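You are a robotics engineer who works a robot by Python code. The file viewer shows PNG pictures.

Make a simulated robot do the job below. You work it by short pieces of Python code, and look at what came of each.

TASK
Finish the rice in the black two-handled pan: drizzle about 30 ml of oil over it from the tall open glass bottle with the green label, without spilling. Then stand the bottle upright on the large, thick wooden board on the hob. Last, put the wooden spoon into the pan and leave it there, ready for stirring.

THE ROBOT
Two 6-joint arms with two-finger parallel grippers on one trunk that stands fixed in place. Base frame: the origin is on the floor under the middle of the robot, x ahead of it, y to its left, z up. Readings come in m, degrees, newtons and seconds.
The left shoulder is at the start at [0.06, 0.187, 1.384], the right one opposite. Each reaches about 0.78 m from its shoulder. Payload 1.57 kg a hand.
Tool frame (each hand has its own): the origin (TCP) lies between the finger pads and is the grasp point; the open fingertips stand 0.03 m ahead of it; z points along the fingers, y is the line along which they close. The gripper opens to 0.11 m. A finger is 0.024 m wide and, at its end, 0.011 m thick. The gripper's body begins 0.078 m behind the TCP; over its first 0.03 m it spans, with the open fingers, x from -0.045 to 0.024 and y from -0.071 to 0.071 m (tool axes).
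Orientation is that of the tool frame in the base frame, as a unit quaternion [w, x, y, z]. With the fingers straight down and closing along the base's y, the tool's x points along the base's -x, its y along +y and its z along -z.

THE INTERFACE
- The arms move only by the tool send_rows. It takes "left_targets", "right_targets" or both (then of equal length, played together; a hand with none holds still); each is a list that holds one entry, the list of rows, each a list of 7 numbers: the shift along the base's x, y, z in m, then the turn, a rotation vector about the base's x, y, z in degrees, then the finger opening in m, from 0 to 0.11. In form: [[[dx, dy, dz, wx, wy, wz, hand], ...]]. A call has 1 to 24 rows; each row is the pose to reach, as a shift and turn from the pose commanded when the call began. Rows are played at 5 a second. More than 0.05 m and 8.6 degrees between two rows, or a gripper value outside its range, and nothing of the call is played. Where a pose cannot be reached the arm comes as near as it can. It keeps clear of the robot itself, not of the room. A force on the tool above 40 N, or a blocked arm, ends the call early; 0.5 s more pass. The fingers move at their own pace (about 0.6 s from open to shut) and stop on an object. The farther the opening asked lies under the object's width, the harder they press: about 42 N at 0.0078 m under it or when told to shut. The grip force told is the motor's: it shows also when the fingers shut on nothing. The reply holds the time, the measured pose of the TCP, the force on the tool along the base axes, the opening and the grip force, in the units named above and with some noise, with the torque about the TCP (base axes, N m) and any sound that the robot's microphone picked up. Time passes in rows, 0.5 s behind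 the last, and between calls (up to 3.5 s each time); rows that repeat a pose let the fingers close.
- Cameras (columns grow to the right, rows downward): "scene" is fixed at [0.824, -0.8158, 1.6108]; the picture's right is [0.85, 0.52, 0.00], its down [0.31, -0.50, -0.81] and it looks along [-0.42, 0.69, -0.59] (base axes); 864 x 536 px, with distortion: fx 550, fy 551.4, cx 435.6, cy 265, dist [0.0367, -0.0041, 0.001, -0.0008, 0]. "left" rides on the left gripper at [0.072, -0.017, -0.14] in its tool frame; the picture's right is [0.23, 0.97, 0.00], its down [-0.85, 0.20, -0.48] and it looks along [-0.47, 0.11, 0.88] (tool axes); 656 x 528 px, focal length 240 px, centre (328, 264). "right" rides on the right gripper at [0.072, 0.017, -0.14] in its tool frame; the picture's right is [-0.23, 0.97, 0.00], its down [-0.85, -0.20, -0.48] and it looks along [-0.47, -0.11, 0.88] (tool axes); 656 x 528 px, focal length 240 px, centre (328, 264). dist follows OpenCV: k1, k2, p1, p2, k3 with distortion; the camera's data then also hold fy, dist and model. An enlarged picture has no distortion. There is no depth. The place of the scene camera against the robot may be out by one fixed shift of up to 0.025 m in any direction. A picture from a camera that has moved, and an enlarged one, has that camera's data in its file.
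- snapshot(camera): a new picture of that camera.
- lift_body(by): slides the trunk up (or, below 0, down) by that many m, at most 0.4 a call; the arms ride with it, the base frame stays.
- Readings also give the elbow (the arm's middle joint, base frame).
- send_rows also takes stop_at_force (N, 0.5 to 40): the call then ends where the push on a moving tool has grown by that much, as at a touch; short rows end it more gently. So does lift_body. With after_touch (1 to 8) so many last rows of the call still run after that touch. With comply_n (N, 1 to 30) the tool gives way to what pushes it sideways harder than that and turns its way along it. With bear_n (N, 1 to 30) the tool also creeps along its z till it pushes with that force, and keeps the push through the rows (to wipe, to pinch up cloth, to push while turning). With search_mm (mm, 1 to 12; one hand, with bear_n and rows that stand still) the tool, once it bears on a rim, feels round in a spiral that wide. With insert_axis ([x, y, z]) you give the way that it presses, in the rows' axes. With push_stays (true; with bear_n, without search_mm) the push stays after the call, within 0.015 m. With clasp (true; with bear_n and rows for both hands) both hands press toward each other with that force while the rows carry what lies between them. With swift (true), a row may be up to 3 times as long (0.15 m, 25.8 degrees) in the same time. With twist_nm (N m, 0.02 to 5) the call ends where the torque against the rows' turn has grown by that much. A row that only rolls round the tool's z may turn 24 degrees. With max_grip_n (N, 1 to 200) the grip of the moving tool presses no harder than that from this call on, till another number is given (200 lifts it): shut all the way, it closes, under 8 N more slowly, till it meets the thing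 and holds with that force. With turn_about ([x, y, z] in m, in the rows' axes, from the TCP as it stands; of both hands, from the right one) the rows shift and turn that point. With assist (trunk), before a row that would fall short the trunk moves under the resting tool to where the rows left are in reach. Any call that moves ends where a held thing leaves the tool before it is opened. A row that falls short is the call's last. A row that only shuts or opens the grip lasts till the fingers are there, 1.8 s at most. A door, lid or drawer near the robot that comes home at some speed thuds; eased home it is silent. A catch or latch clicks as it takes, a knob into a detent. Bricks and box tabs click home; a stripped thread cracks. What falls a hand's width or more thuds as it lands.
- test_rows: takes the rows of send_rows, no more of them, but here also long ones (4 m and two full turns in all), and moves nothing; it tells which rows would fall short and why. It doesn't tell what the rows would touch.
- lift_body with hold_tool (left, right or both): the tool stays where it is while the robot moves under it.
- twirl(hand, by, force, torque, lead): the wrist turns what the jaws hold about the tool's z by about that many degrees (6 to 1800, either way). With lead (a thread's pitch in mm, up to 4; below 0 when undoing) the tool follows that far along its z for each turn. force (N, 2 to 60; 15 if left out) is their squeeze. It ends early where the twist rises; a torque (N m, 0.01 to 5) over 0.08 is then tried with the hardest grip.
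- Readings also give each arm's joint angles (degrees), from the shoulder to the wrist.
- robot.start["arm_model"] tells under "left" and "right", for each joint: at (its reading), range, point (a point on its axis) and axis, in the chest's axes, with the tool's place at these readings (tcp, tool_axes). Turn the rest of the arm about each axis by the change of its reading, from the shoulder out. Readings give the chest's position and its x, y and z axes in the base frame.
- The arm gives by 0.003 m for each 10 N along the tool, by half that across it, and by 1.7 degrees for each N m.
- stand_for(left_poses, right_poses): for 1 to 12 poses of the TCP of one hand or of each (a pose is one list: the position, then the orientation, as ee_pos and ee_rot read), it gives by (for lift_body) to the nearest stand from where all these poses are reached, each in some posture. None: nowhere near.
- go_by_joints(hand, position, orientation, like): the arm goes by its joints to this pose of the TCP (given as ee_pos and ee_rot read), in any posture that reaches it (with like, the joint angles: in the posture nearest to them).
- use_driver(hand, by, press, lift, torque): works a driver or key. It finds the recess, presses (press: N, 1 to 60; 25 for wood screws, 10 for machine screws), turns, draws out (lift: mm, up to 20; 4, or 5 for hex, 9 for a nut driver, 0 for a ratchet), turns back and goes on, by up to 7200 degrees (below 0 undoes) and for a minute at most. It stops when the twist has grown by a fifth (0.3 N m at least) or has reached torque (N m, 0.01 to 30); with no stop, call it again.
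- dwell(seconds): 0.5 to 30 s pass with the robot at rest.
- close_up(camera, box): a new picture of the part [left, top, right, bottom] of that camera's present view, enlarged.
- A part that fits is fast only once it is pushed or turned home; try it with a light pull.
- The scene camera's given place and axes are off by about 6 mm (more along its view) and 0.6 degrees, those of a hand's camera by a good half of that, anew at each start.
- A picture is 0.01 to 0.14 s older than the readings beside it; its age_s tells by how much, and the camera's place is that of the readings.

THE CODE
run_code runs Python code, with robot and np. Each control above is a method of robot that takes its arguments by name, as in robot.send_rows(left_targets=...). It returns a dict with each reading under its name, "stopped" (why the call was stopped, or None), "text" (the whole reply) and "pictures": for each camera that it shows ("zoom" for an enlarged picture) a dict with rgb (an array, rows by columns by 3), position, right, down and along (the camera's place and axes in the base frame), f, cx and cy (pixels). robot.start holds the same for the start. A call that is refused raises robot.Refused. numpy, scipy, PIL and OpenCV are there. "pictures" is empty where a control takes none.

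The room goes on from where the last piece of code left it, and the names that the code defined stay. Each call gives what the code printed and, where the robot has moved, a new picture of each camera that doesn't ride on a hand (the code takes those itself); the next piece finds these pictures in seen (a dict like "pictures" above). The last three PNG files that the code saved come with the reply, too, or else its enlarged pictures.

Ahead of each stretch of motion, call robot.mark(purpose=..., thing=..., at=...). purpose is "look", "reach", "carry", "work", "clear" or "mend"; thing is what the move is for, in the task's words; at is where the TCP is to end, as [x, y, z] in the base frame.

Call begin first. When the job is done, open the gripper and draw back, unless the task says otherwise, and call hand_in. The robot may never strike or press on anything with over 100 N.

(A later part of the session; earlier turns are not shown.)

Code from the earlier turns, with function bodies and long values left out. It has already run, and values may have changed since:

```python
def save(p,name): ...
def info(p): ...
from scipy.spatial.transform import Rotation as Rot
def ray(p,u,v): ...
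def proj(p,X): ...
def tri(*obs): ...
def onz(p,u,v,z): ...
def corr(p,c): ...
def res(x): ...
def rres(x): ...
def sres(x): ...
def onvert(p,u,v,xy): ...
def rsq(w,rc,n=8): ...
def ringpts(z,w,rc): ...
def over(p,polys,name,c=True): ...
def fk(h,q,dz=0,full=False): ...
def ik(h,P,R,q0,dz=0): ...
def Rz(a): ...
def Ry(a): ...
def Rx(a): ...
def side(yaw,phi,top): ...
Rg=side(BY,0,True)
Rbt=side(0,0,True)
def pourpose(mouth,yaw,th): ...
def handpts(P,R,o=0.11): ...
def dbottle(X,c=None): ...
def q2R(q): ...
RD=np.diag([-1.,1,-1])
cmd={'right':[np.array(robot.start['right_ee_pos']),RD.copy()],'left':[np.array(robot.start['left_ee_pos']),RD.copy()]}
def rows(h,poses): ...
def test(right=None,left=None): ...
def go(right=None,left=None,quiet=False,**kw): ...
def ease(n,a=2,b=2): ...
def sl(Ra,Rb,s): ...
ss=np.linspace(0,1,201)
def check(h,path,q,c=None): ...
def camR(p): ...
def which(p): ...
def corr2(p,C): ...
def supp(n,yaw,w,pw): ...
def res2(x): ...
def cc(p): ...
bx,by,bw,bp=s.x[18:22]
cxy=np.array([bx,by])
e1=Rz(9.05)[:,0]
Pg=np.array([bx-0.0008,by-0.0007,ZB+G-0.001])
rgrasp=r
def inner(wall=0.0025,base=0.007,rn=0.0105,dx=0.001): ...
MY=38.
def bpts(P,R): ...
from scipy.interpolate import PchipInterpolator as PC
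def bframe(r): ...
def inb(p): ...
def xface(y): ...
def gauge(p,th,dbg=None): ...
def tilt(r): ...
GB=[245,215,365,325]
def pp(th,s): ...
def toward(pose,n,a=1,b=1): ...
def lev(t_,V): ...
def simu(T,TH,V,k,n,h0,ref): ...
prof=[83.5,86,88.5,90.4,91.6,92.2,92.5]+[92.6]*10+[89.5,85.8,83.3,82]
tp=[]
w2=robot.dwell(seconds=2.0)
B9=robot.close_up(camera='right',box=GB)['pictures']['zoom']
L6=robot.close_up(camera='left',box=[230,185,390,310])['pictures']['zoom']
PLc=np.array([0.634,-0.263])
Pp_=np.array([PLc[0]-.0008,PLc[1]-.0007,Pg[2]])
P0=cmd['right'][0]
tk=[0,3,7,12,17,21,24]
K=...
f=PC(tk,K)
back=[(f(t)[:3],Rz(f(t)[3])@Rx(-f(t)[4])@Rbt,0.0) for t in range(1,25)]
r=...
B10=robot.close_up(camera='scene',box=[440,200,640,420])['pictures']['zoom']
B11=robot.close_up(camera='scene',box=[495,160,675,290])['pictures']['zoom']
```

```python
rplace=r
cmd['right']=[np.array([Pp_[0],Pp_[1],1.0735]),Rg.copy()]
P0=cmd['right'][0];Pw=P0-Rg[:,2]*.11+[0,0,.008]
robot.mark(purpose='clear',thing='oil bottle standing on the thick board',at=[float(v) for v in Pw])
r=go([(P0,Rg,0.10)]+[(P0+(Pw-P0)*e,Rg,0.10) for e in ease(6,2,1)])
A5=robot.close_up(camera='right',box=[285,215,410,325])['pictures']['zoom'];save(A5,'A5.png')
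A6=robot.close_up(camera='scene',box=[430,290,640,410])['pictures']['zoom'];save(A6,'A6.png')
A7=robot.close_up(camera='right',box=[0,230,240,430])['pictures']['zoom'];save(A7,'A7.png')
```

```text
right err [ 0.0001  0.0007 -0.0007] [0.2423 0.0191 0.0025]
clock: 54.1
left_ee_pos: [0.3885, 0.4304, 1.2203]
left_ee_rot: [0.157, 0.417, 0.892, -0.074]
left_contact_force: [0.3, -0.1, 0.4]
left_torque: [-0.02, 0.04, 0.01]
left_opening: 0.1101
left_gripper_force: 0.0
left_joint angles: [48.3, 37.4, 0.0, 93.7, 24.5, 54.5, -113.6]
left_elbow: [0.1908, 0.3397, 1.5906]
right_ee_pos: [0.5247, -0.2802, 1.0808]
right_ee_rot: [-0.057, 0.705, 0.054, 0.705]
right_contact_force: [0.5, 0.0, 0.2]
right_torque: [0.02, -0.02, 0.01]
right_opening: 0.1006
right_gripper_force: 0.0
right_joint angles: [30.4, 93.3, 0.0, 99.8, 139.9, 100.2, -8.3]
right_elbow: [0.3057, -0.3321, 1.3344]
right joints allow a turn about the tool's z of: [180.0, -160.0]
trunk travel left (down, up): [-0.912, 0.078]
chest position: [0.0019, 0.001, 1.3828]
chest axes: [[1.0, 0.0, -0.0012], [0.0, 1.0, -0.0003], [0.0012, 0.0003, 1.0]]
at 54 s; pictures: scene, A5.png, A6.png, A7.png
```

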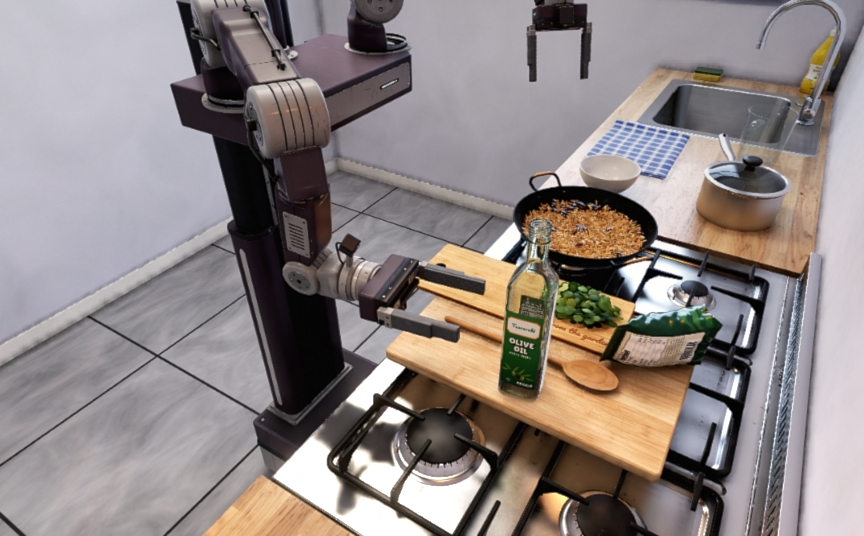

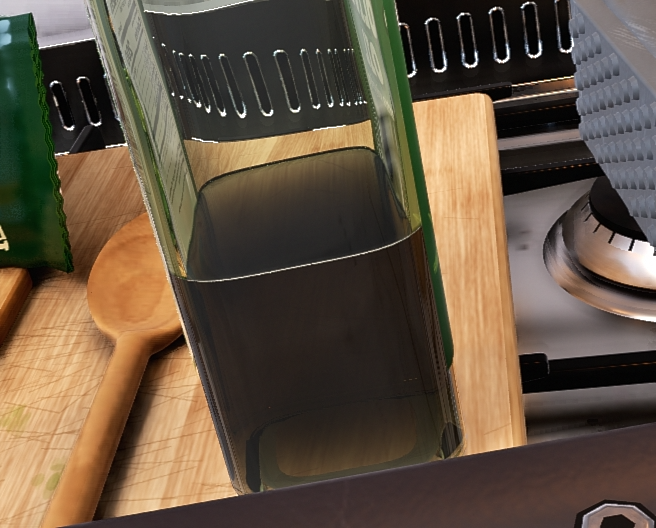

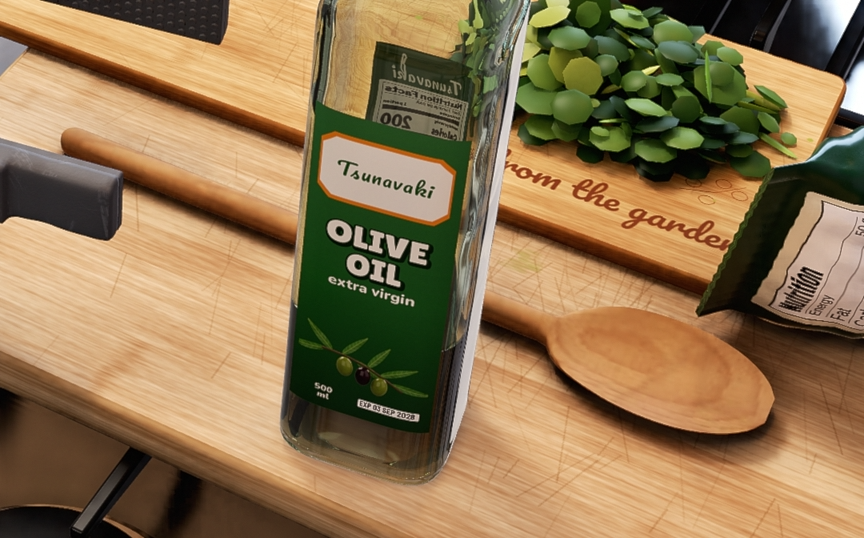

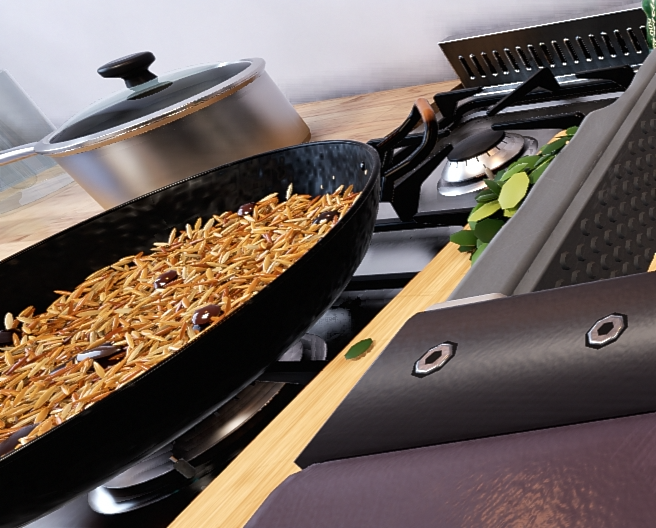

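```python
c2=np.array(rplace['right_ee_pos'][:2])+(cxy-np.array(rgrasp['right_ee_pos'][:2]))
o,d=ray(cc(A5),300,267.5);t=((np.r_[c2,0]-e1*(bw-.002))-o)@e1/(d@e1);lv=(o+t*d)[2];print(c2,'level',lv,'ml',(1.0369-lv)*3048)
print('spoon',[onz(cc(A5),u,v,.9655) for u,v in[(131,350),(100,435),(66,520)]],[onz(cc(A6),u,v,.9655) for u,v in[(75,143),(200,193),(290,228),(510,313)]])
LEAN=10;Rs=Ry(-LEAN)@RD
Hs=np.array([0.54,-0.1958,0.9655])
Ps=Hs-Rs[:,2]*0.0255
Psp=Ps+[0,0,.045]
q1=np.array(r['right_joint angles']);q2,_=ik('right',Psp,Rs,[1,60,0,75,0,25,0]);print(q2,ik('right',Ps,Rs,q2)[0])
q1,_=ik('right',*cmd['right'],q1)
FK=[fk('right',q1*(1-s_)+q2*s_) for s_ in ss]
ang=np.r_[0,np.cumsum([Rot.from_matrix(FK[i+1][1]@FK[i][1].T).magnitude() for i in range(200)])];print(np.degrees(ang[-1]))
path2=[]
for e in ease(24,1,1):
    s_=np.interp(e*ang[-1],ang,ss);P,R=fk('right',q1*(1-s_)+q2*s_)
    Pl=cmd['right'][0]*(1-s_)+Psp*s_
    path2.append((Pl+(P-Pl)*[0.7,0.4,0]+[0,0,.02*np.sin(np.pi*s_)],R,0.10-0.055*min(1,s_*1.3)))
path2[-1]=(Psp,Rs,0.045)
check('right',path2,q1,c2)
print([round(handpts(*p)[:,2].min(),3) for p in path2])
```

```text
[ 0.6315 -0.2619] level 1.0259716181105893 ml 33.30970799892347
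spoon [array([ 0.6672, -0.1933,  0.9655]), array([ 0.6268, -0.1942,  0.9655]), array([ 0.5936, -0.1941,  0.9655])] [array([ 0.4657, -0.1966,  0.9655]), array([ 0.5247, -0.1963,  0.9655]), array([ 0.565 , -0.1956,  0.9655]), array([ 0.6576, -0.1938,  0.9655])]
[ 1.2053 65.4106  0.     83.1855  0.5844 21.4012 -1.7308] [ 1.2051 73.1636  0.     78.1269  0.6648 18.707  -1.8161]
190.48184117651053
[ 0.5265 -0.2728  1.0819] [ 32.  93.  98. 135.  97.  -8.] 0.0 wrist [ 0.29 -0.33  1.08] db 0.043 step 0.008 4.1
[ 0.5277 -0.257   1.0826] [ 33.  91.  96. 125.  92.  -6.] 0.0 wrist [ 0.3  -0.35  1.09] db 0.029 step 0.016 8.3
[ 0.5256 -0.2419  1.0833] [ 34.  90.  93. 116.  88.  -3.] 0.0 wrist [ 0.31 -0.36  1.1 ] db 0.023 step 0.015 8.3
[ 0.5207 -0.2278  1.0838] [ 35.  89.  90. 108.  84.  -1.] 0.0 wrist [ 0.33 -0.37  1.11] db 0.02 step 0.015 8.3
[ 0.5134 -0.2151  1.0841] [35. 87. 87. 99. 81.  2.] 0.0 wrist [ 0.34 -0.39  1.12] db 0.024 step 0.015 8.3
[ 0.5042 -0.2039  1.0842] [35. 86. 84. 91. 79.  5.] 0.0 wrist [ 0.36 -0.39  1.13] db 0.04 step 0.014 8.3
[ 0.4938 -0.1945  1.0839] [34. 85. 82. 83. 78.  7.] 0.0 wrist [ 0.37 -0.4   1.14] db 0.059 step 0.014 8.3
[ 0.4827 -0.187   1.0834] [33. 83. 80. 76. 77.  9.] 0.0 wrist [ 0.39 -0.4   1.15] db 0.074 step 0.013 8.3
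[ 0.4717 -0.1813  1.0825] [32. 81. 78. 69. 76. 10.] 0.0 wrist [ 0.41 -0.4   1.17] db 0.082 step 0.012 8.3
[ 0.4614 -0.1775  1.0813] [30. 80. 77. 63. 74. 10.] 0.0 wrist [ 0.42 -0.39  1.18] db 0.079 step 0.011 8.3
[ 0.4523 -0.1754  1.0797] [28. 78. 77. 57. 73. 10.] 0.0 wrist [ 0.43 -0.39  1.2 ] db 0.075 step 0.009 8.3
[ 0.4449 -0.1749  1.0778] [26. 76. 77. 51. 71. 10.] 0.0 wrist [ 0.45 -0.38  1.21] db 0.072 step 0.008 8.3
[ 0.4397 -0.1757  1.0755] [24. 74. 77. 46. 69.  9.] 0.0 wrist [ 0.46 -0.36  1.23] db 0.069 step 0.006 8.3
[ 0.437  -0.1776  1.0729] [22. 72. 77. 41. 66.  8.] 0.0 wrist [ 0.47 -0.35  1.24] db 0.064 step 0.004 8.3
[ 0.437  -0.1804  1.0699] [19. 70. 78. 37. 63.  7.] 0.0 wrist [ 0.48 -0.33  1.25] db 0.059 step 0.004 8.3
[ 0.4398 -0.1836  1.0666] [17. 68. 78. 32. 60.  6.] 0.0 wrist [ 0.49 -0.32  1.27] db 0.057 step 0.005 8.3
[ 0.4454 -0.1871  1.0631] [14. 67. 79. 28. 56.  4.] 0.0 wrist [ 0.49 -0.3   1.27] db 0.059 step 0.007 8.3
[ 0.4537 -0.1905  1.0593] [12. 66. 80. 24. 52.  3.] 0.0 wrist [ 0.49 -0.28  1.28] db 0.066 step 0.01 8.3
[ 0.4646 -0.1935  1.0553] [10. 65. 80. 20. 47.  2.] 0.0 wrist [ 0.5  -0.26  1.29] db 0.075 step 0.012 8.3
[ 0.4777 -0.1959  1.0511] [ 8. 64. 81. 16. 42.  1.] 0.0 wrist [ 0.5  -0.24  1.29] db 0.069 step 0.014 8.3
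[ 0.4926 -0.1973  1.0468] [ 5. 64. 82. 12. 37. -0.] 0.0 wrist [ 0.5  -0.23  1.29] db 0.06 step 0.016 8.3
[ 0.5091 -0.1977  1.0423] [ 4. 64. 82.  8. 31. -1.] 0.0 wrist [ 0.5  -0.21  1.28] db 0.055 step 0.017 8.3
[ 0.5266 -0.1968  1.0379] [ 2. 65. 83.  3. 25. -2.] 0.0 wrist [ 0.49 -0.2   1.28] db 0.045 step 0.018 8.3
[ 0.5356 -0.1958  1.0356] [ 1. 65. 83.  1. 21. -2.] 0.0 wrist [ 0.49 -0.2   1.27] db 0.035 step 0.009 4.1
[np.float64(1.038), np.float64(1.04), np.float64(1.042), np.float64(1.044), np.float64(1.046), np.float64(1.048), np.float64(1.051), np.float64(1.053), np.float64(1.053), np.float64(1.049), np.float64(1.045), np.float64(1.041), np.float64(1.038), np.float64(1.034), np.float64(1.03), np.float64(1.027), np.float64(1.023), np.float64(1.02), np.float64(1.017), np.float64(1.015), np.float64(1.012), np.float64(1.009), np.float64(1.006), np.float64(1.004)]
at 54 s; pictures: none, as the robot has not moved
```

```python
path2=[(P-[0.015*np.sin(np.pi*min(1,(i+1)/10)),0,0],R,o) for i,(P,R,o) in enumerate(path2)]
tt=robot.test_rows(right_targets=rows('right',path2))['text'];print(tt)
if 'every row is in reach' in tt:
    robot.mark(purpose='reach',thing='wooden spoon',at=[float(v) for v in Ps])
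    r=go(path2)
    R6=robot.snapshot(camera='right')['pictures']['right'];save(R6,'R6.png')
    A8=robot.close_up(camera='right',box=[240,130,440,330])['pictures']['zoom']
    over(A8,[np.array([[.46,-.1968,.9655],[.60,-.1948,.9655]]),np.array([Hs+[0,-.02,0],Hs+[0,.02,0]])],'A8.png')
```

```text
every row is in reach
right err [-0.0012  0.0014  0.0004] [-0.1242  0.2442  0.1042]
clock: 60.0
left_ee_pos: [0.3883, 0.4323, 1.2221]
left_ee_rot: [0.157, 0.417, 0.892, -0.074]
left_contact_force: [0.2, 0.2, 0.2]
left_torque: [-0.04, -0.01, -0.01]
left_opening: 0.1101
left_gripper_force: 0.0
left_joint angles: [48.4, 37.3, 0.0, 93.9, 24.6, 54.5, -113.8]
left_elbow: [0.1961, 0.3357, 1.5916]
right_ee_pos: [0.5344, -0.1944, 1.036]
right_ee_rot: [0.085, -0.001, 0.996, -0.001]
right_contact_force: [0.2, -0.1, 0.2]
right_torque: [-0.01, -0.01, 0.0]
right_opening: 0.0456
right_gripper_force: 0.1
right_joint angles: [1.0, 65.1, 0.0, 83.7, 0.5, 21.4, -1.6]
right_elbow: [0.3312, -0.1914, 1.4768]
right joints allow a turn about the tool's z of: [170.0, -170.0]
trunk travel left (down, up): [-0.912, 0.078]
chest position: [0.0023, 0.0007, 1.3833]
chest axes: [[1.0, 0.0, -0.0016], [0.0, 1.0, -0.0009], [0.0016, 0.0009, 1.0]]
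at 60 s; pictures: scene, R6.png, A8.png
```

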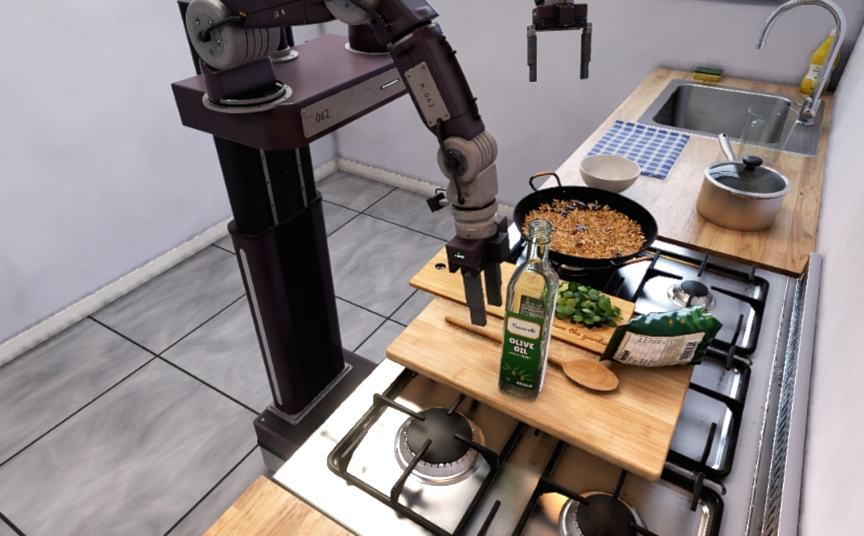

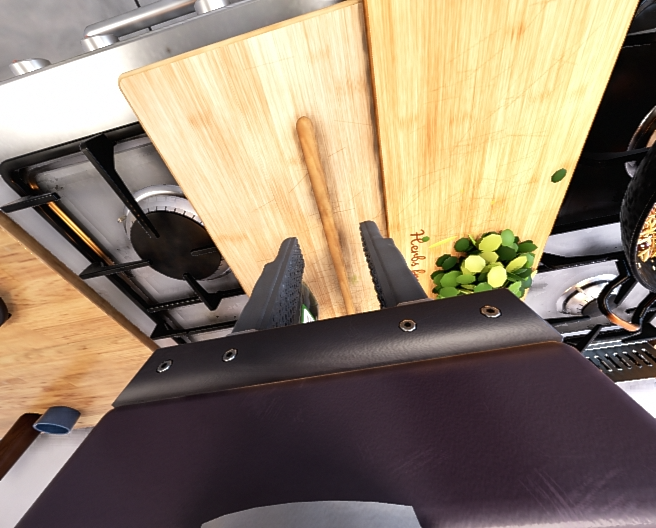

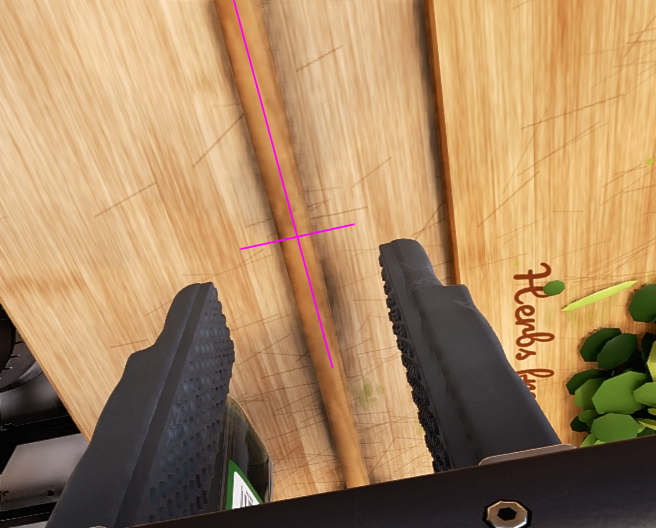

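```python
Pt=Ps+[0,-.001,0]
r=go([(Pt+[0,0,d],Rs,o) for d,o in ((.03,.04),(.015,.036),(.006,.036),(.004,.036),(.002,.036),(.0005,.036),(-.001,.036),(-.0025,.036),(-.004,.036),(-.0055,.036))],stop_at_force=3.0,quiet=True)
print(r['stopped'],r['right_ee_pos'],r['right_contact_force'],Pt)
zt=r['right_ee_pos'][2]
if r['stopped']:cmd['right']=[np.array([Pt[0],Pt[1],zt]),Rs.copy()]
if abs(zt-Pt[2])<.006:
    Pc=cmd['right'][0]+[0,0,.0008]
    r=go([(Pc,Rs,.026),(Pc,Rs,0.0)])
A9=robot.close_up(camera='right',box=[240,130,440,330])['pictures']['zoom'];save(A9,'A9.png')
A10=robot.close_up(camera='scene',box=[420,260,560,370])['pictures']['zoom'];save(A10,'A10.png')
```

```text
stopped in row 10 (right hand): the force on the tool changed by as much as was asked; the commanded pose now lies on the row's line, as far along as the tool got [0.5352, -0.1948, 0.9893] [0.5, 0.0, 0.3] [ 0.5356 -0.1968  0.9906]
right err [-0.0018  0.0009 -0.0013] [-0.01    0.2442  0.1142]
clock: 64.6
left_ee_pos: [0.3883, 0.4322, 1.2221]
left_ee_rot: [0.157, 0.417, 0.892, -0.074]
left_contact_force: [0.0, 0.8, 0.6]
left_torque: [-0.03, -0.02, -0.02]
left_opening: 0.1101
left_gripper_force: 0.0
left_joint angles: [48.4, 37.3, 0.0, 93.9, 24.6, 54.5, -113.8]
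left_elbow: [0.1961, 0.3357, 1.5916]
right_ee_pos: [0.5338, -0.1959, 0.9888]
right_ee_rot: [0.085, -0.001, 0.996, 0.0]
right_contact_force: [1.0, 0.6, 0.0]
right_torque: [0.01, 0.07, -0.02]
right_opening: 0.011
right_gripper_force: 41.6
right_joint angles: [1.3, 72.9, 0.0, 78.9, 0.9, 18.3, -2.2]
right_elbow: [0.3421, -0.1925, 1.438]
right joints allow a turn about the tool's z of: [170.0, -170.0]
trunk travel left (down, up): [-0.912, 0.078]
chest position: [0.0024, 0.0006, 1.3833]
chest axes: [[1.0, 0.0, -0.0017], [0.0, 1.0, -0.0008], [0.0017, 0.0008, 1.0]]
at 65 s; pictures: scene, A9.png, A10.png
```

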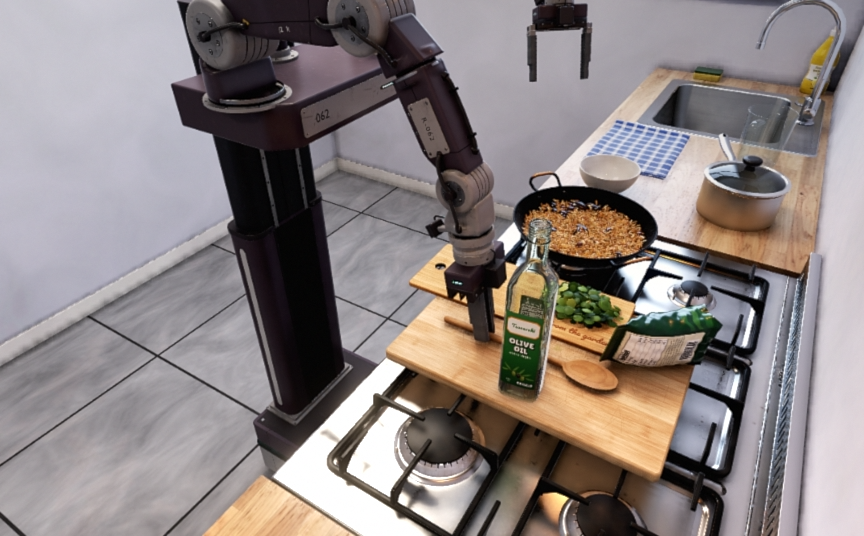

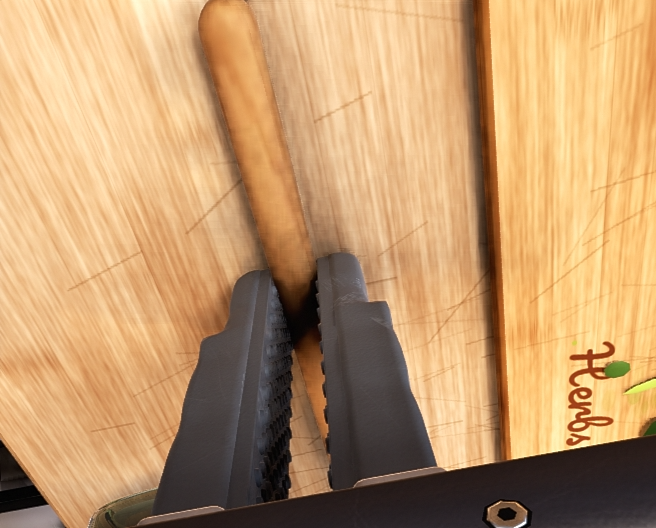

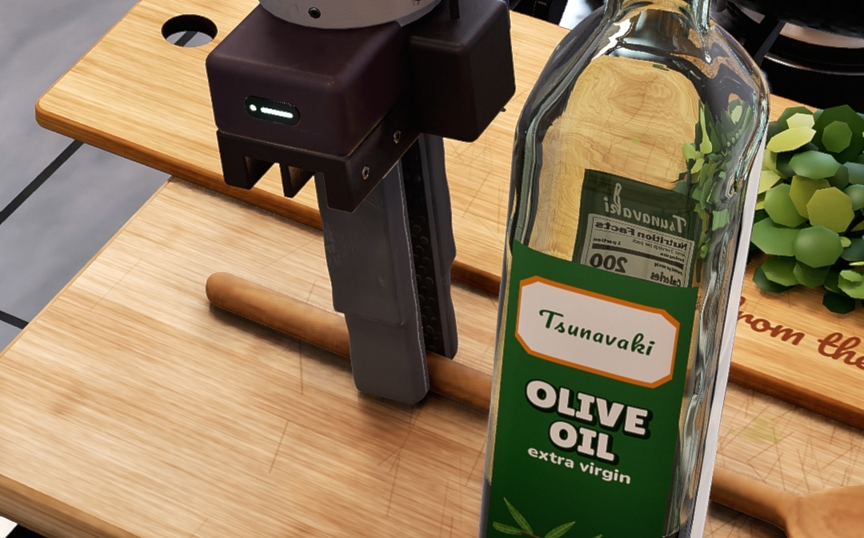

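```python
rsp=r
Pm=np.array(r['right_ee_pos']);Osp=np.array([.539,-.1959,.9575])
SY=40;SP=14.
Rsp=Rz(SY)@Ry(SP);dirv=Rz(SY)[:,0]
rimP=np.array([.5645,.1976,.9945])-dirv*.146
Pf=rimP+Rsp@(Pm-(Osp+[.022,0,.0015]));Rf=Rsp@Rs;print(Pf)
P0=cmd['right'][0]
tk=[0,2,6,9,14,19,24]
K=np.array([[*P0,0,0],[P0[0],P0[1],P0[2]+.018,0,0],[P0[0]-.002,P0[1]+.006,P0[2]+.098,0,0],[.515,-.15,P0[2]+.122,6,0],[.47,-.005,P0[2]+.12,26,4],[Pf[0]+.002,Pf[1]-.006,Pf[2]+.058,39,11],[Pf[0],Pf[1],Pf[2]+.012,SY,SP]])
f=PC(tk,K)
sc=[(f(t)[:3],Rz(f(t)[3])@Ry(f(t)[4])@Rs,0.0) for t in range(1,25)]
check('right',sc,r['right_joint angles'],c2)
for P,R,o in sc[1::2]:print('bowl bottom',P+R@Rs.T@(Osp+[.178,0,0]-Pm))
test(sc)
```

```text
[0.438  0.0914 1.03  ]
[ 0.5356 -0.1968  0.9975] [ 1. 72. 79.  1. 19. -2.] 0.0 wrist [ 0.49 -0.2   1.24] db 0.035 step 0.007 0.0
[ 0.5356 -0.1968  1.0081] [ 1. 70. 80.  1. 20. -2.] 0.0 wrist [ 0.49 -0.2   1.25] db 0.035 step 0.011 0.0
[ 0.5354 -0.1964  1.0252] [ 1. 67. 82.  1. 21. -2.] 0.0 wrist [ 0.49 -0.2   1.26] db 0.035 step 0.017 0.0
[ 0.5351 -0.1952  1.0485] [ 1. 63. 84.  1. 22. -2.] 0.0 wrist [ 0.49 -0.2   1.29] db 0.036 step 0.023 0.0
[ 0.5344 -0.1933  1.0715] [ 1. 59. 86.  0. 24. -1.] 0.0 wrist [ 0.49 -0.19  1.31] db 0.036 step 0.023 0.0
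[ 0.5336 -0.1908  1.0881] [ 1. 57. 88.  0. 26. -1.] 0.0 wrist [ 0.49 -0.19  1.33] db 0.044 step 0.017 0.0
[ 0.5299 -0.183   1.0993] [-0. 55. 89.  0. 26. -1.] 0.0 wrist [ 0.49 -0.18  1.34] db 0.05 step 0.014 1.0
[ 0.5228 -0.1679  1.1084] [-2. 52. 92.  0. 26. -1.] 0.0 wrist [ 0.48 -0.17  1.35] db 0.058 step 0.019 2.3
[ 0.515  -0.15    1.1121] [-4. 51. 94.  1. 25. -2.] 0.0 wrist [ 0.47 -0.15  1.35] db 0.069 step 0.02 2.7
[ 0.5068 -0.127   1.112 ] [-7. 50. 96.  1. 24. -2.] 0.0 wrist [ 0.47 -0.13  1.35] db 0.087 step 0.024 3.2
[ 0.4974 -0.0967  1.1117] [-11.  50.  96.   1.  25.  -3.] 0.0 wrist [ 0.46 -0.11  1.35] db 0.114 step 0.032 4.2
[ 0.4876 -0.0635  1.1113] [-16.  50.  95.   1.  26.  -3.] 0.0 wrist [ 0.45 -0.07  1.35] db 0.148 step 0.035 4.6
[ 0.4781 -0.0315  1.1108] [-20.  51.  94.   1.  28.  -3.] 0.0 wrist [ 0.45 -0.04  1.35] db 0.183 step 0.033 4.5
[ 0.47   -0.005   1.1101] [-24.  52.  91.   0.  31.  -3.] 0.0 wrist [ 0.45 -0.02  1.35] db 0.212 step 0.028 3.8
[0.4624 0.0183 1.1083] [-27.  53.  88.   0.  34.  -3.] 0.0 wrist [0.44 0.01 1.35] db 0.236 step 0.025 3.5
[0.4546 0.0418 1.1047] [-30.  56.  84.   0.  37.  -3.] 0.0 wrist [0.44 0.03 1.35] db 0.255 step 0.025 3.7
[0.4476 0.0627 1.0997] [-33.  58.  80.   0.  41.  -3.] 0.0 wrist [0.44 0.06 1.34] db 0.273 step 0.023 3.4
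[0.4424 0.0781 1.094 ] [-35.  61.  75.   0.  44.  -3.] 0.0 wrist [0.44 0.08 1.34] db 0.286 step 0.017 2.7
[0.44   0.0854 1.088 ] [-36.  63.  72.  -0.  46.  -3.] 0.0 wrist [0.44 0.09 1.33] db 0.291 step 0.01 1.5
[0.4393 0.0875 1.0812] [-36.  65.  70.  -0.  47.  -3.] 0.0 wrist [0.45 0.09 1.32] db 0.289 step 0.007 0.9
[0.4387 0.0892 1.0731] [-36.  67.  68.  -0.  48.  -3.] 0.0 wrist [0.45 0.1  1.32] db 0.289 step 0.008 0.8
[0.4383 0.0904 1.0637] [-36.  69.  65.  -0.  49.  -3.] 0.0 wrist [0.45 0.1  1.31] db 0.29 step 0.009 0.7
[0.4381 0.0912 1.0532] [-36.  71.  63.  -0.  50.  -3.] 0.0 wrist [0.45 0.1  1.3 ] db 0.291 step 0.01 0.5
[0.438  0.0914 1.042 ] [-37.  73.  62.  -0.  50.  -3.] 0.0 wrist [0.45 0.1  1.28] db 0.292 step 0.011 0.3
bowl bottom [ 0.7188 -0.1968  0.9768]
bowl bottom [ 0.7183 -0.1952  1.0172]
bowl bottom [ 0.7168 -0.1908  1.0568]
bowl bottom [ 0.7057 -0.1574  1.0771]
bowl bottom [ 0.6875 -0.0976  1.0799]
bowl bottom [ 0.6608 -0.0074  1.0741]
bowl bottom [0.6323 0.0742 1.0661]
bowl bottom [0.6046 0.138  1.0519]
bowl bottom [0.5805 0.1857 1.0317]
bowl bottom [0.573  0.1971 1.0131]
bowl bottom [0.5698 0.2    0.9913]
bowl bottom [0.5683 0.2008 0.9673]
every row is in reach
at 65 s; pictures: scene
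```

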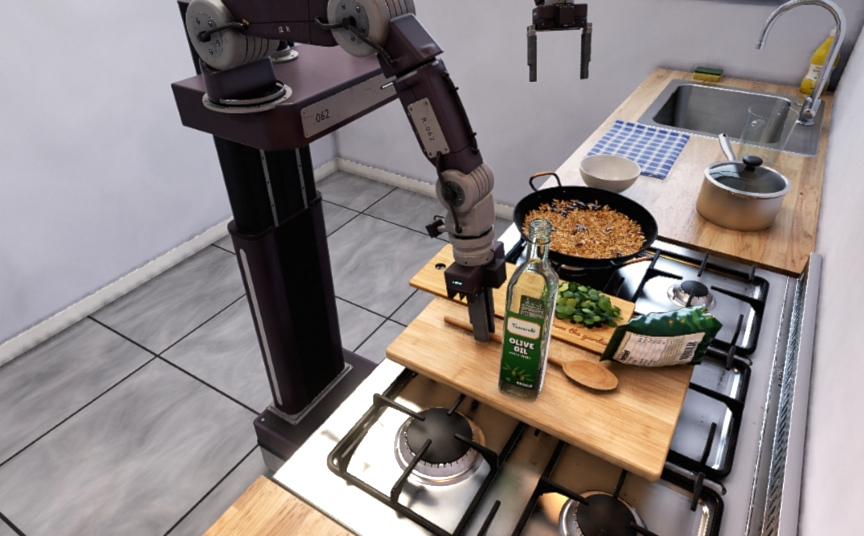

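```python
robot.mark(purpose='carry',thing='wooden spoon, into the black two-handled pan',at=[float(v) for v in Pf])
r=go(sc)
C1=robot.close_up(camera='scene',box=[470,150,680,290])['pictures']['zoom'];save(C1,'C1.png')
C2=robot.close_up(camera='left',box=[220,185,390,310])['pictures']['zoom'];save(C2,'C2.png')
C3=robot.close_up(camera='right',box=[240,130,440,330])['pictures']['zoom'];save(C3,'C3.png')
```

```text
right err [-0.0003  0.0012 -0.0011] [ 0.0616 -0.2    -0.1191]
clock: 69.9
left_ee_pos: [0.3883, 0.4325, 1.2221]
left_ee_rot: [0.157, 0.417, 0.892, -0.074]
left_contact_force: [0.6, -0.5, 0.6]
left_torque: [-0.01, -0.02, 0.01]
left_opening: 0.1101
left_gripper_force: 0.1
left_joint angles: [48.2, 37.1, 0.0, 94.1, 24.6, 54.3, -113.7]
left_elbow: [0.1961, 0.3357, 1.5916]
right_ee_pos: [0.4377, 0.0926, 1.0409]
right_ee_rot: [-0.031, -0.341, 0.94, -0.012]
right_contact_force: [-0.2, 0.4, -1.2]
right_torque: [-0.03, 0.07, 0.01]
right_opening: 0.011
right_gripper_force: 42.1
right_joint angles: [-36.7, 72.4, 0.0, 62.7, -0.3, 48.7, -3.0]
right_elbow: [0.2863, -0.0169, 1.4396]
right joints allow a turn about the tool's z of: [170.0, -170.0]
trunk travel left (down, up): [-0.912, 0.078]
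chest position: [0.0038, 0.0021, 1.3833]
chest axes: [[1.0, 0.0, -0.0014], [0.0, 1.0, -0.0018], [0.0014, 0.0018, 1.0]]
at 71 s; pictures: scene, C1.png, C2.png, C3.png
```

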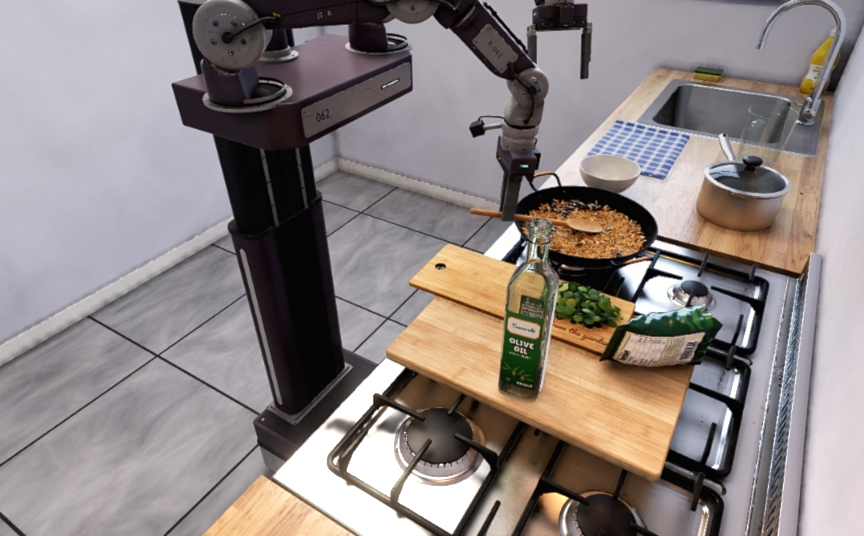

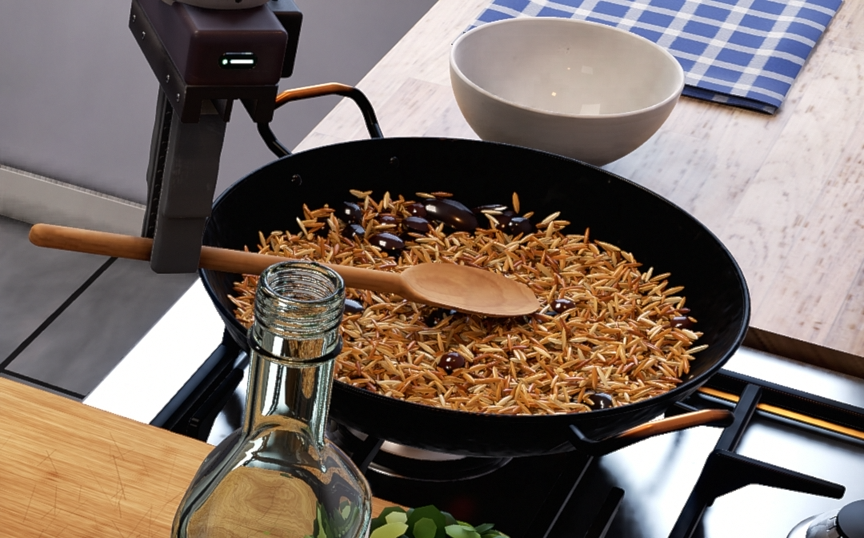

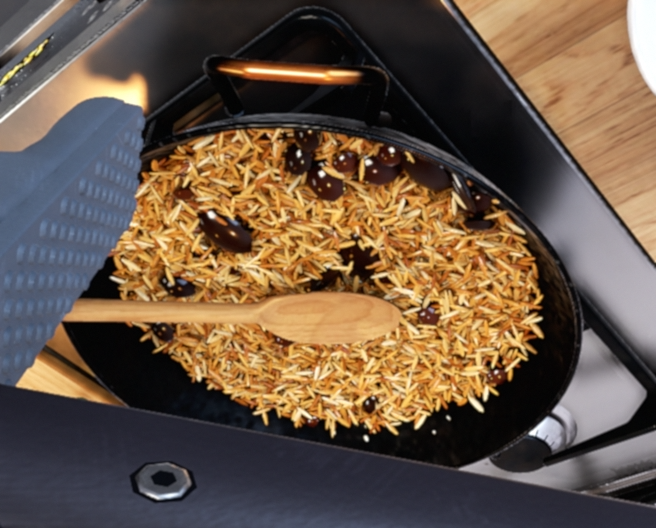

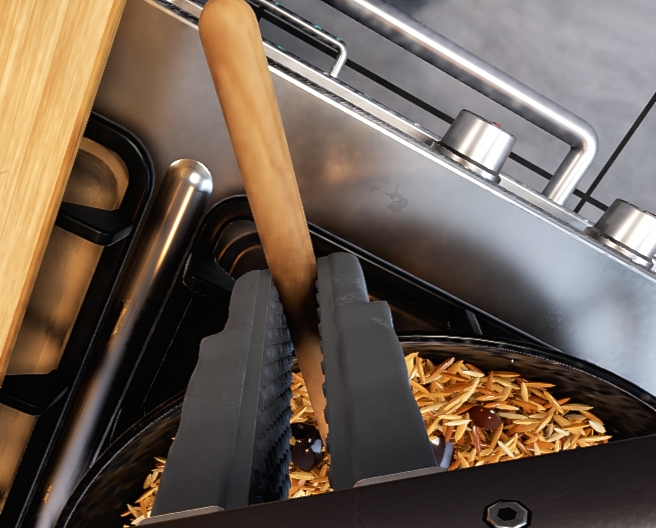

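```python
r=go([(Pf+[0,0,d],Rf,0.0) for d in (.009,.006,.004,.0025,.001,0,-.001,-.002,-.003)],stop_at_force=2.0)
C4=robot.close_up(camera='scene',box=[470,150,680,290])['pictures']['zoom'];save(C4,'C4.png')
C5=robot.close_up(camera='left',box=[220,185,390,310])['pictures']['zoom'];save(C5,'C5.png')
C6=robot.close_up(camera='right',box=[240,130,440,330])['pictures']['zoom'];save(C6,'C6.png')
```

```text
right err [-0.0007  0.0024  0.0027] [ 0.0616 -0.2    -0.1191]
clock: 73.4
left_ee_pos: [0.3884, 0.4325, 1.222]
left_ee_rot: [0.157, 0.417, 0.892, -0.074]
left_contact_force: [-0.8, 0.2, 0.0]
left_torque: [0.01, 0.01, 0.02]
left_opening: 0.1101
left_gripper_force: 0.1
left_joint angles: [48.2, 37.1, 0.0, 94.1, 24.6, 54.4, -113.6]
left_elbow: [0.1961, 0.3357, 1.5916]
right_ee_pos: [0.4373, 0.0938, 1.0297]
right_ee_rot: [-0.031, -0.341, 0.94, -0.012]
right_contact_force: [0.7, -0.2, 0.1]
right_torque: [-0.01, 0.02, 0.01]
right_opening: 0.011
right_gripper_force: 41.6
right_joint angles: [-36.7, 74.1, 0.0, 61.6, -0.4, 48.1, -2.9]
right_elbow: [0.288, -0.0188, 1.428]
right joints allow a turn about the tool's z of: [170.0, -170.0]
trunk travel left (down, up): [-0.912, 0.078]
chest position: [0.0038, 0.0021, 1.3832]
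chest axes: [[1.0, 0.0, -0.0015], [0.0, 1.0, -0.0018], [0.0015, 0.0018, 1.0]]
stopped in row 8 (right hand): the force on the tool changed by as much as was asked; the commanded pose now lies on the row's line, as far along as the tool got
at 74 s; pictures: scene, C4.png, C5.png, C6.png
```

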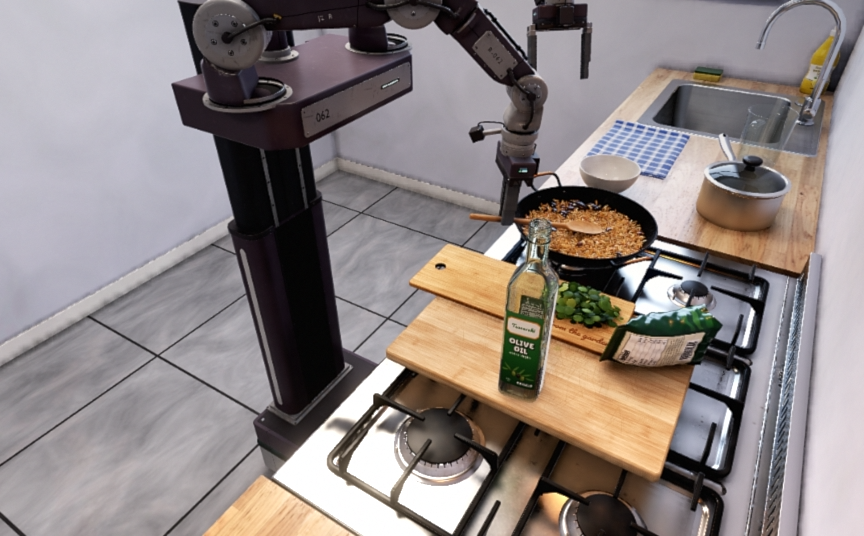

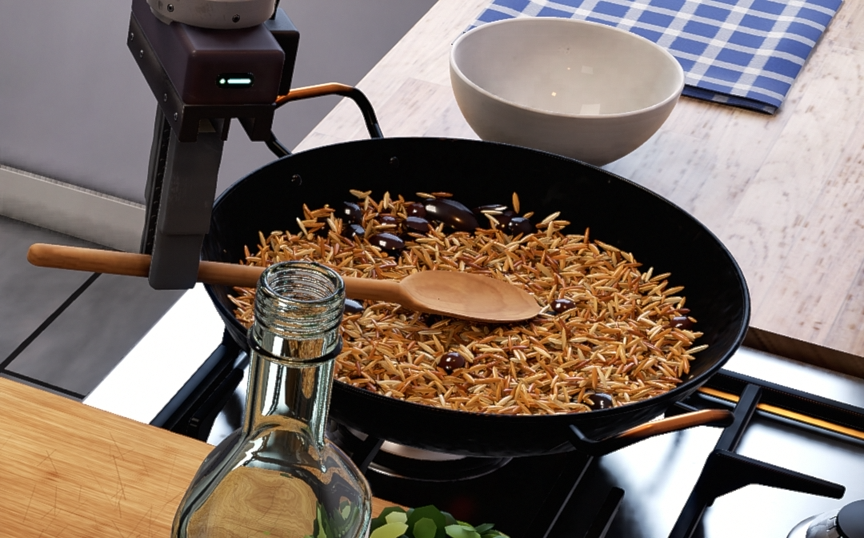

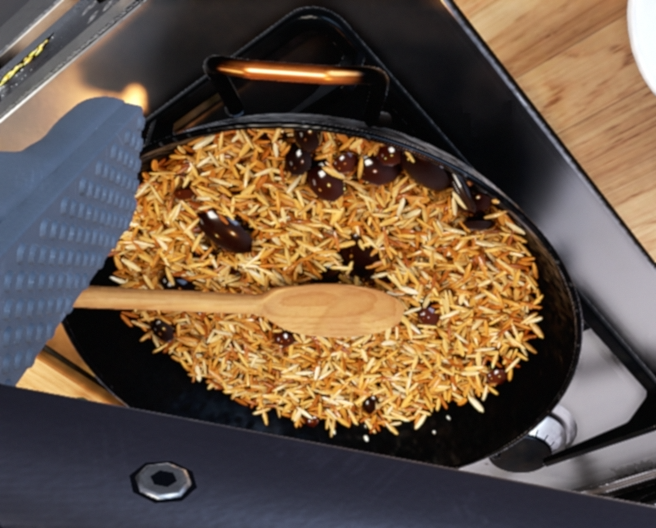

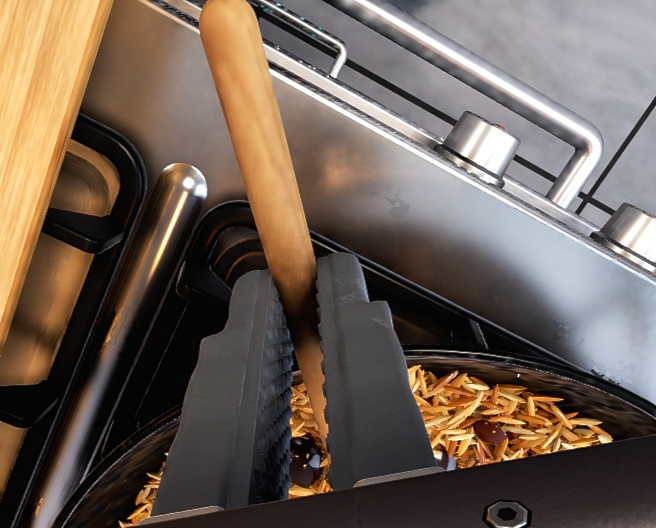

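```python
cmd['right']=[np.array([Pf[0],Pf[1],1.0297]),Rf.copy()]
P0=cmd['right'][0];Pend=P0+[-.03,-.06,.17]
robot.mark(purpose='clear',thing='wooden spoon left in the pan',at=[float(v) for v in Pend])
rel=[(P0,Rf,.02),(P0,Rf,.04)]+[(P0+(Pend-P0)*[e**2,e**2,e],Rf,.04+.03*e) for e in ease(9,2,2)]
r=go(rel)
C7=robot.close_up(camera='scene',box=[460,150,680,290])['pictures']['zoom'];save(C7,'C7.png')
R7=robot.snapshot(camera='right')['pictures']['right'];save(R7,'R7.png')
C8=robot.close_up(camera='scene',box=[380,160,740,440])['pictures']['zoom'];save(C8,'C8.png')
```

```text
right err [-0.0014  0.0015  0.0026] [ 0.0504  0.1658 -0.0879]
clock: 77.6
left_ee_pos: [0.3883, 0.4324, 1.222]
left_ee_rot: [0.157, 0.417, 0.892, -0.074]
left_contact_force: [-0.1, -0.2, -0.2]
left_torque: [-0.01, 0.0, 0.02]
left_opening: 0.1101
left_gripper_force: 0.1
left_joint angles: [48.2, 37.3, 0.0, 93.9, 24.6, 54.4, -113.6]
left_elbow: [0.1961, 0.3357, 1.5916]
right_ee_pos: [0.4066, 0.0329, 1.2023]
right_ee_rot: [-0.034, -0.341, 0.939, -0.011]
right_contact_force: [-0.2, 1.1, 0.9]
right_torque: [0.02, -0.05, -0.03]
right_opening: 0.0688
right_gripper_force: 0.0
right_joint angles: [-32.6, 40.3, 0.0, 89.3, -0.5, 54.3, -7.0]
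right_elbow: [0.2373, -0.0717, 1.5788]
right joints allow a turn about the tool's z of: [180.0, -160.0]
trunk travel left (down, up): [-0.912, 0.078]
chest position: [0.0033, 0.0016, 1.3833]
chest axes: [[1.0, 0.0, -0.0011], [0.0, 1.0, -0.0015], [0.0011, 0.0015, 1.0]]
at 79 s; pictures: scene, C7.png, R7.png, C8.png
```

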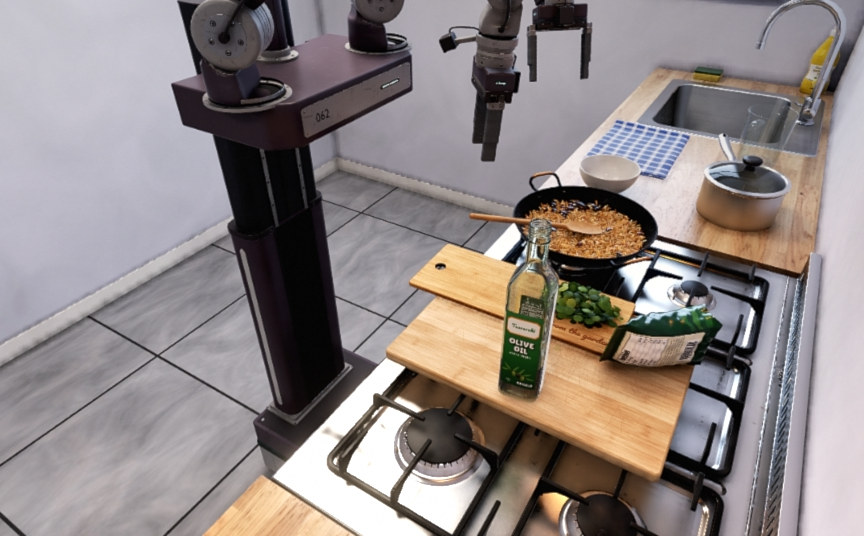

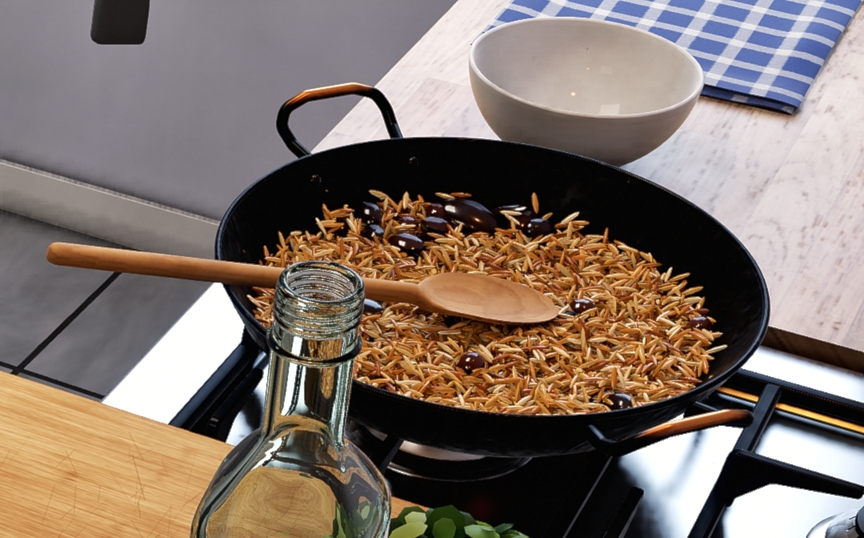

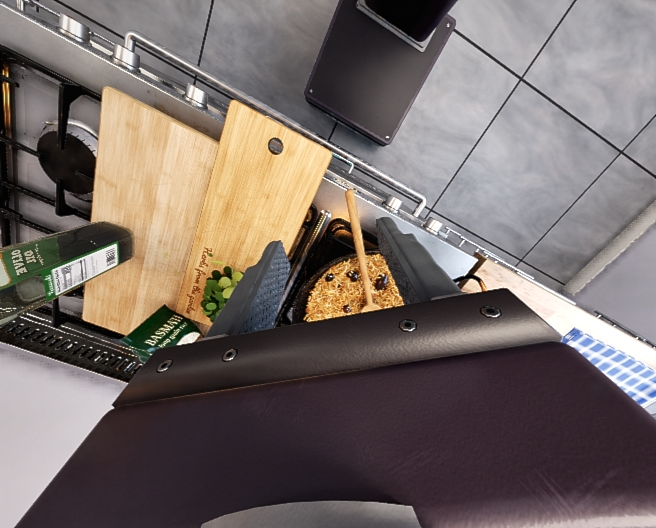

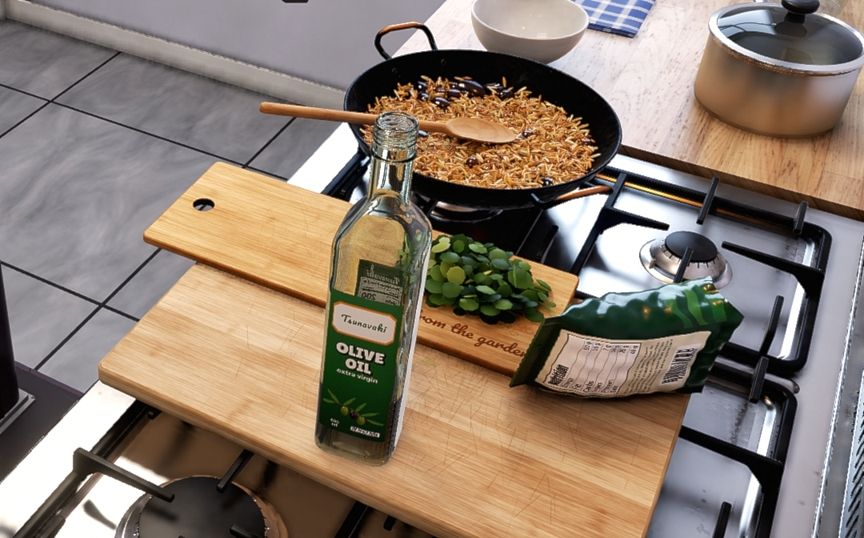

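Request:
hand_in()

```text
Handed in.
```

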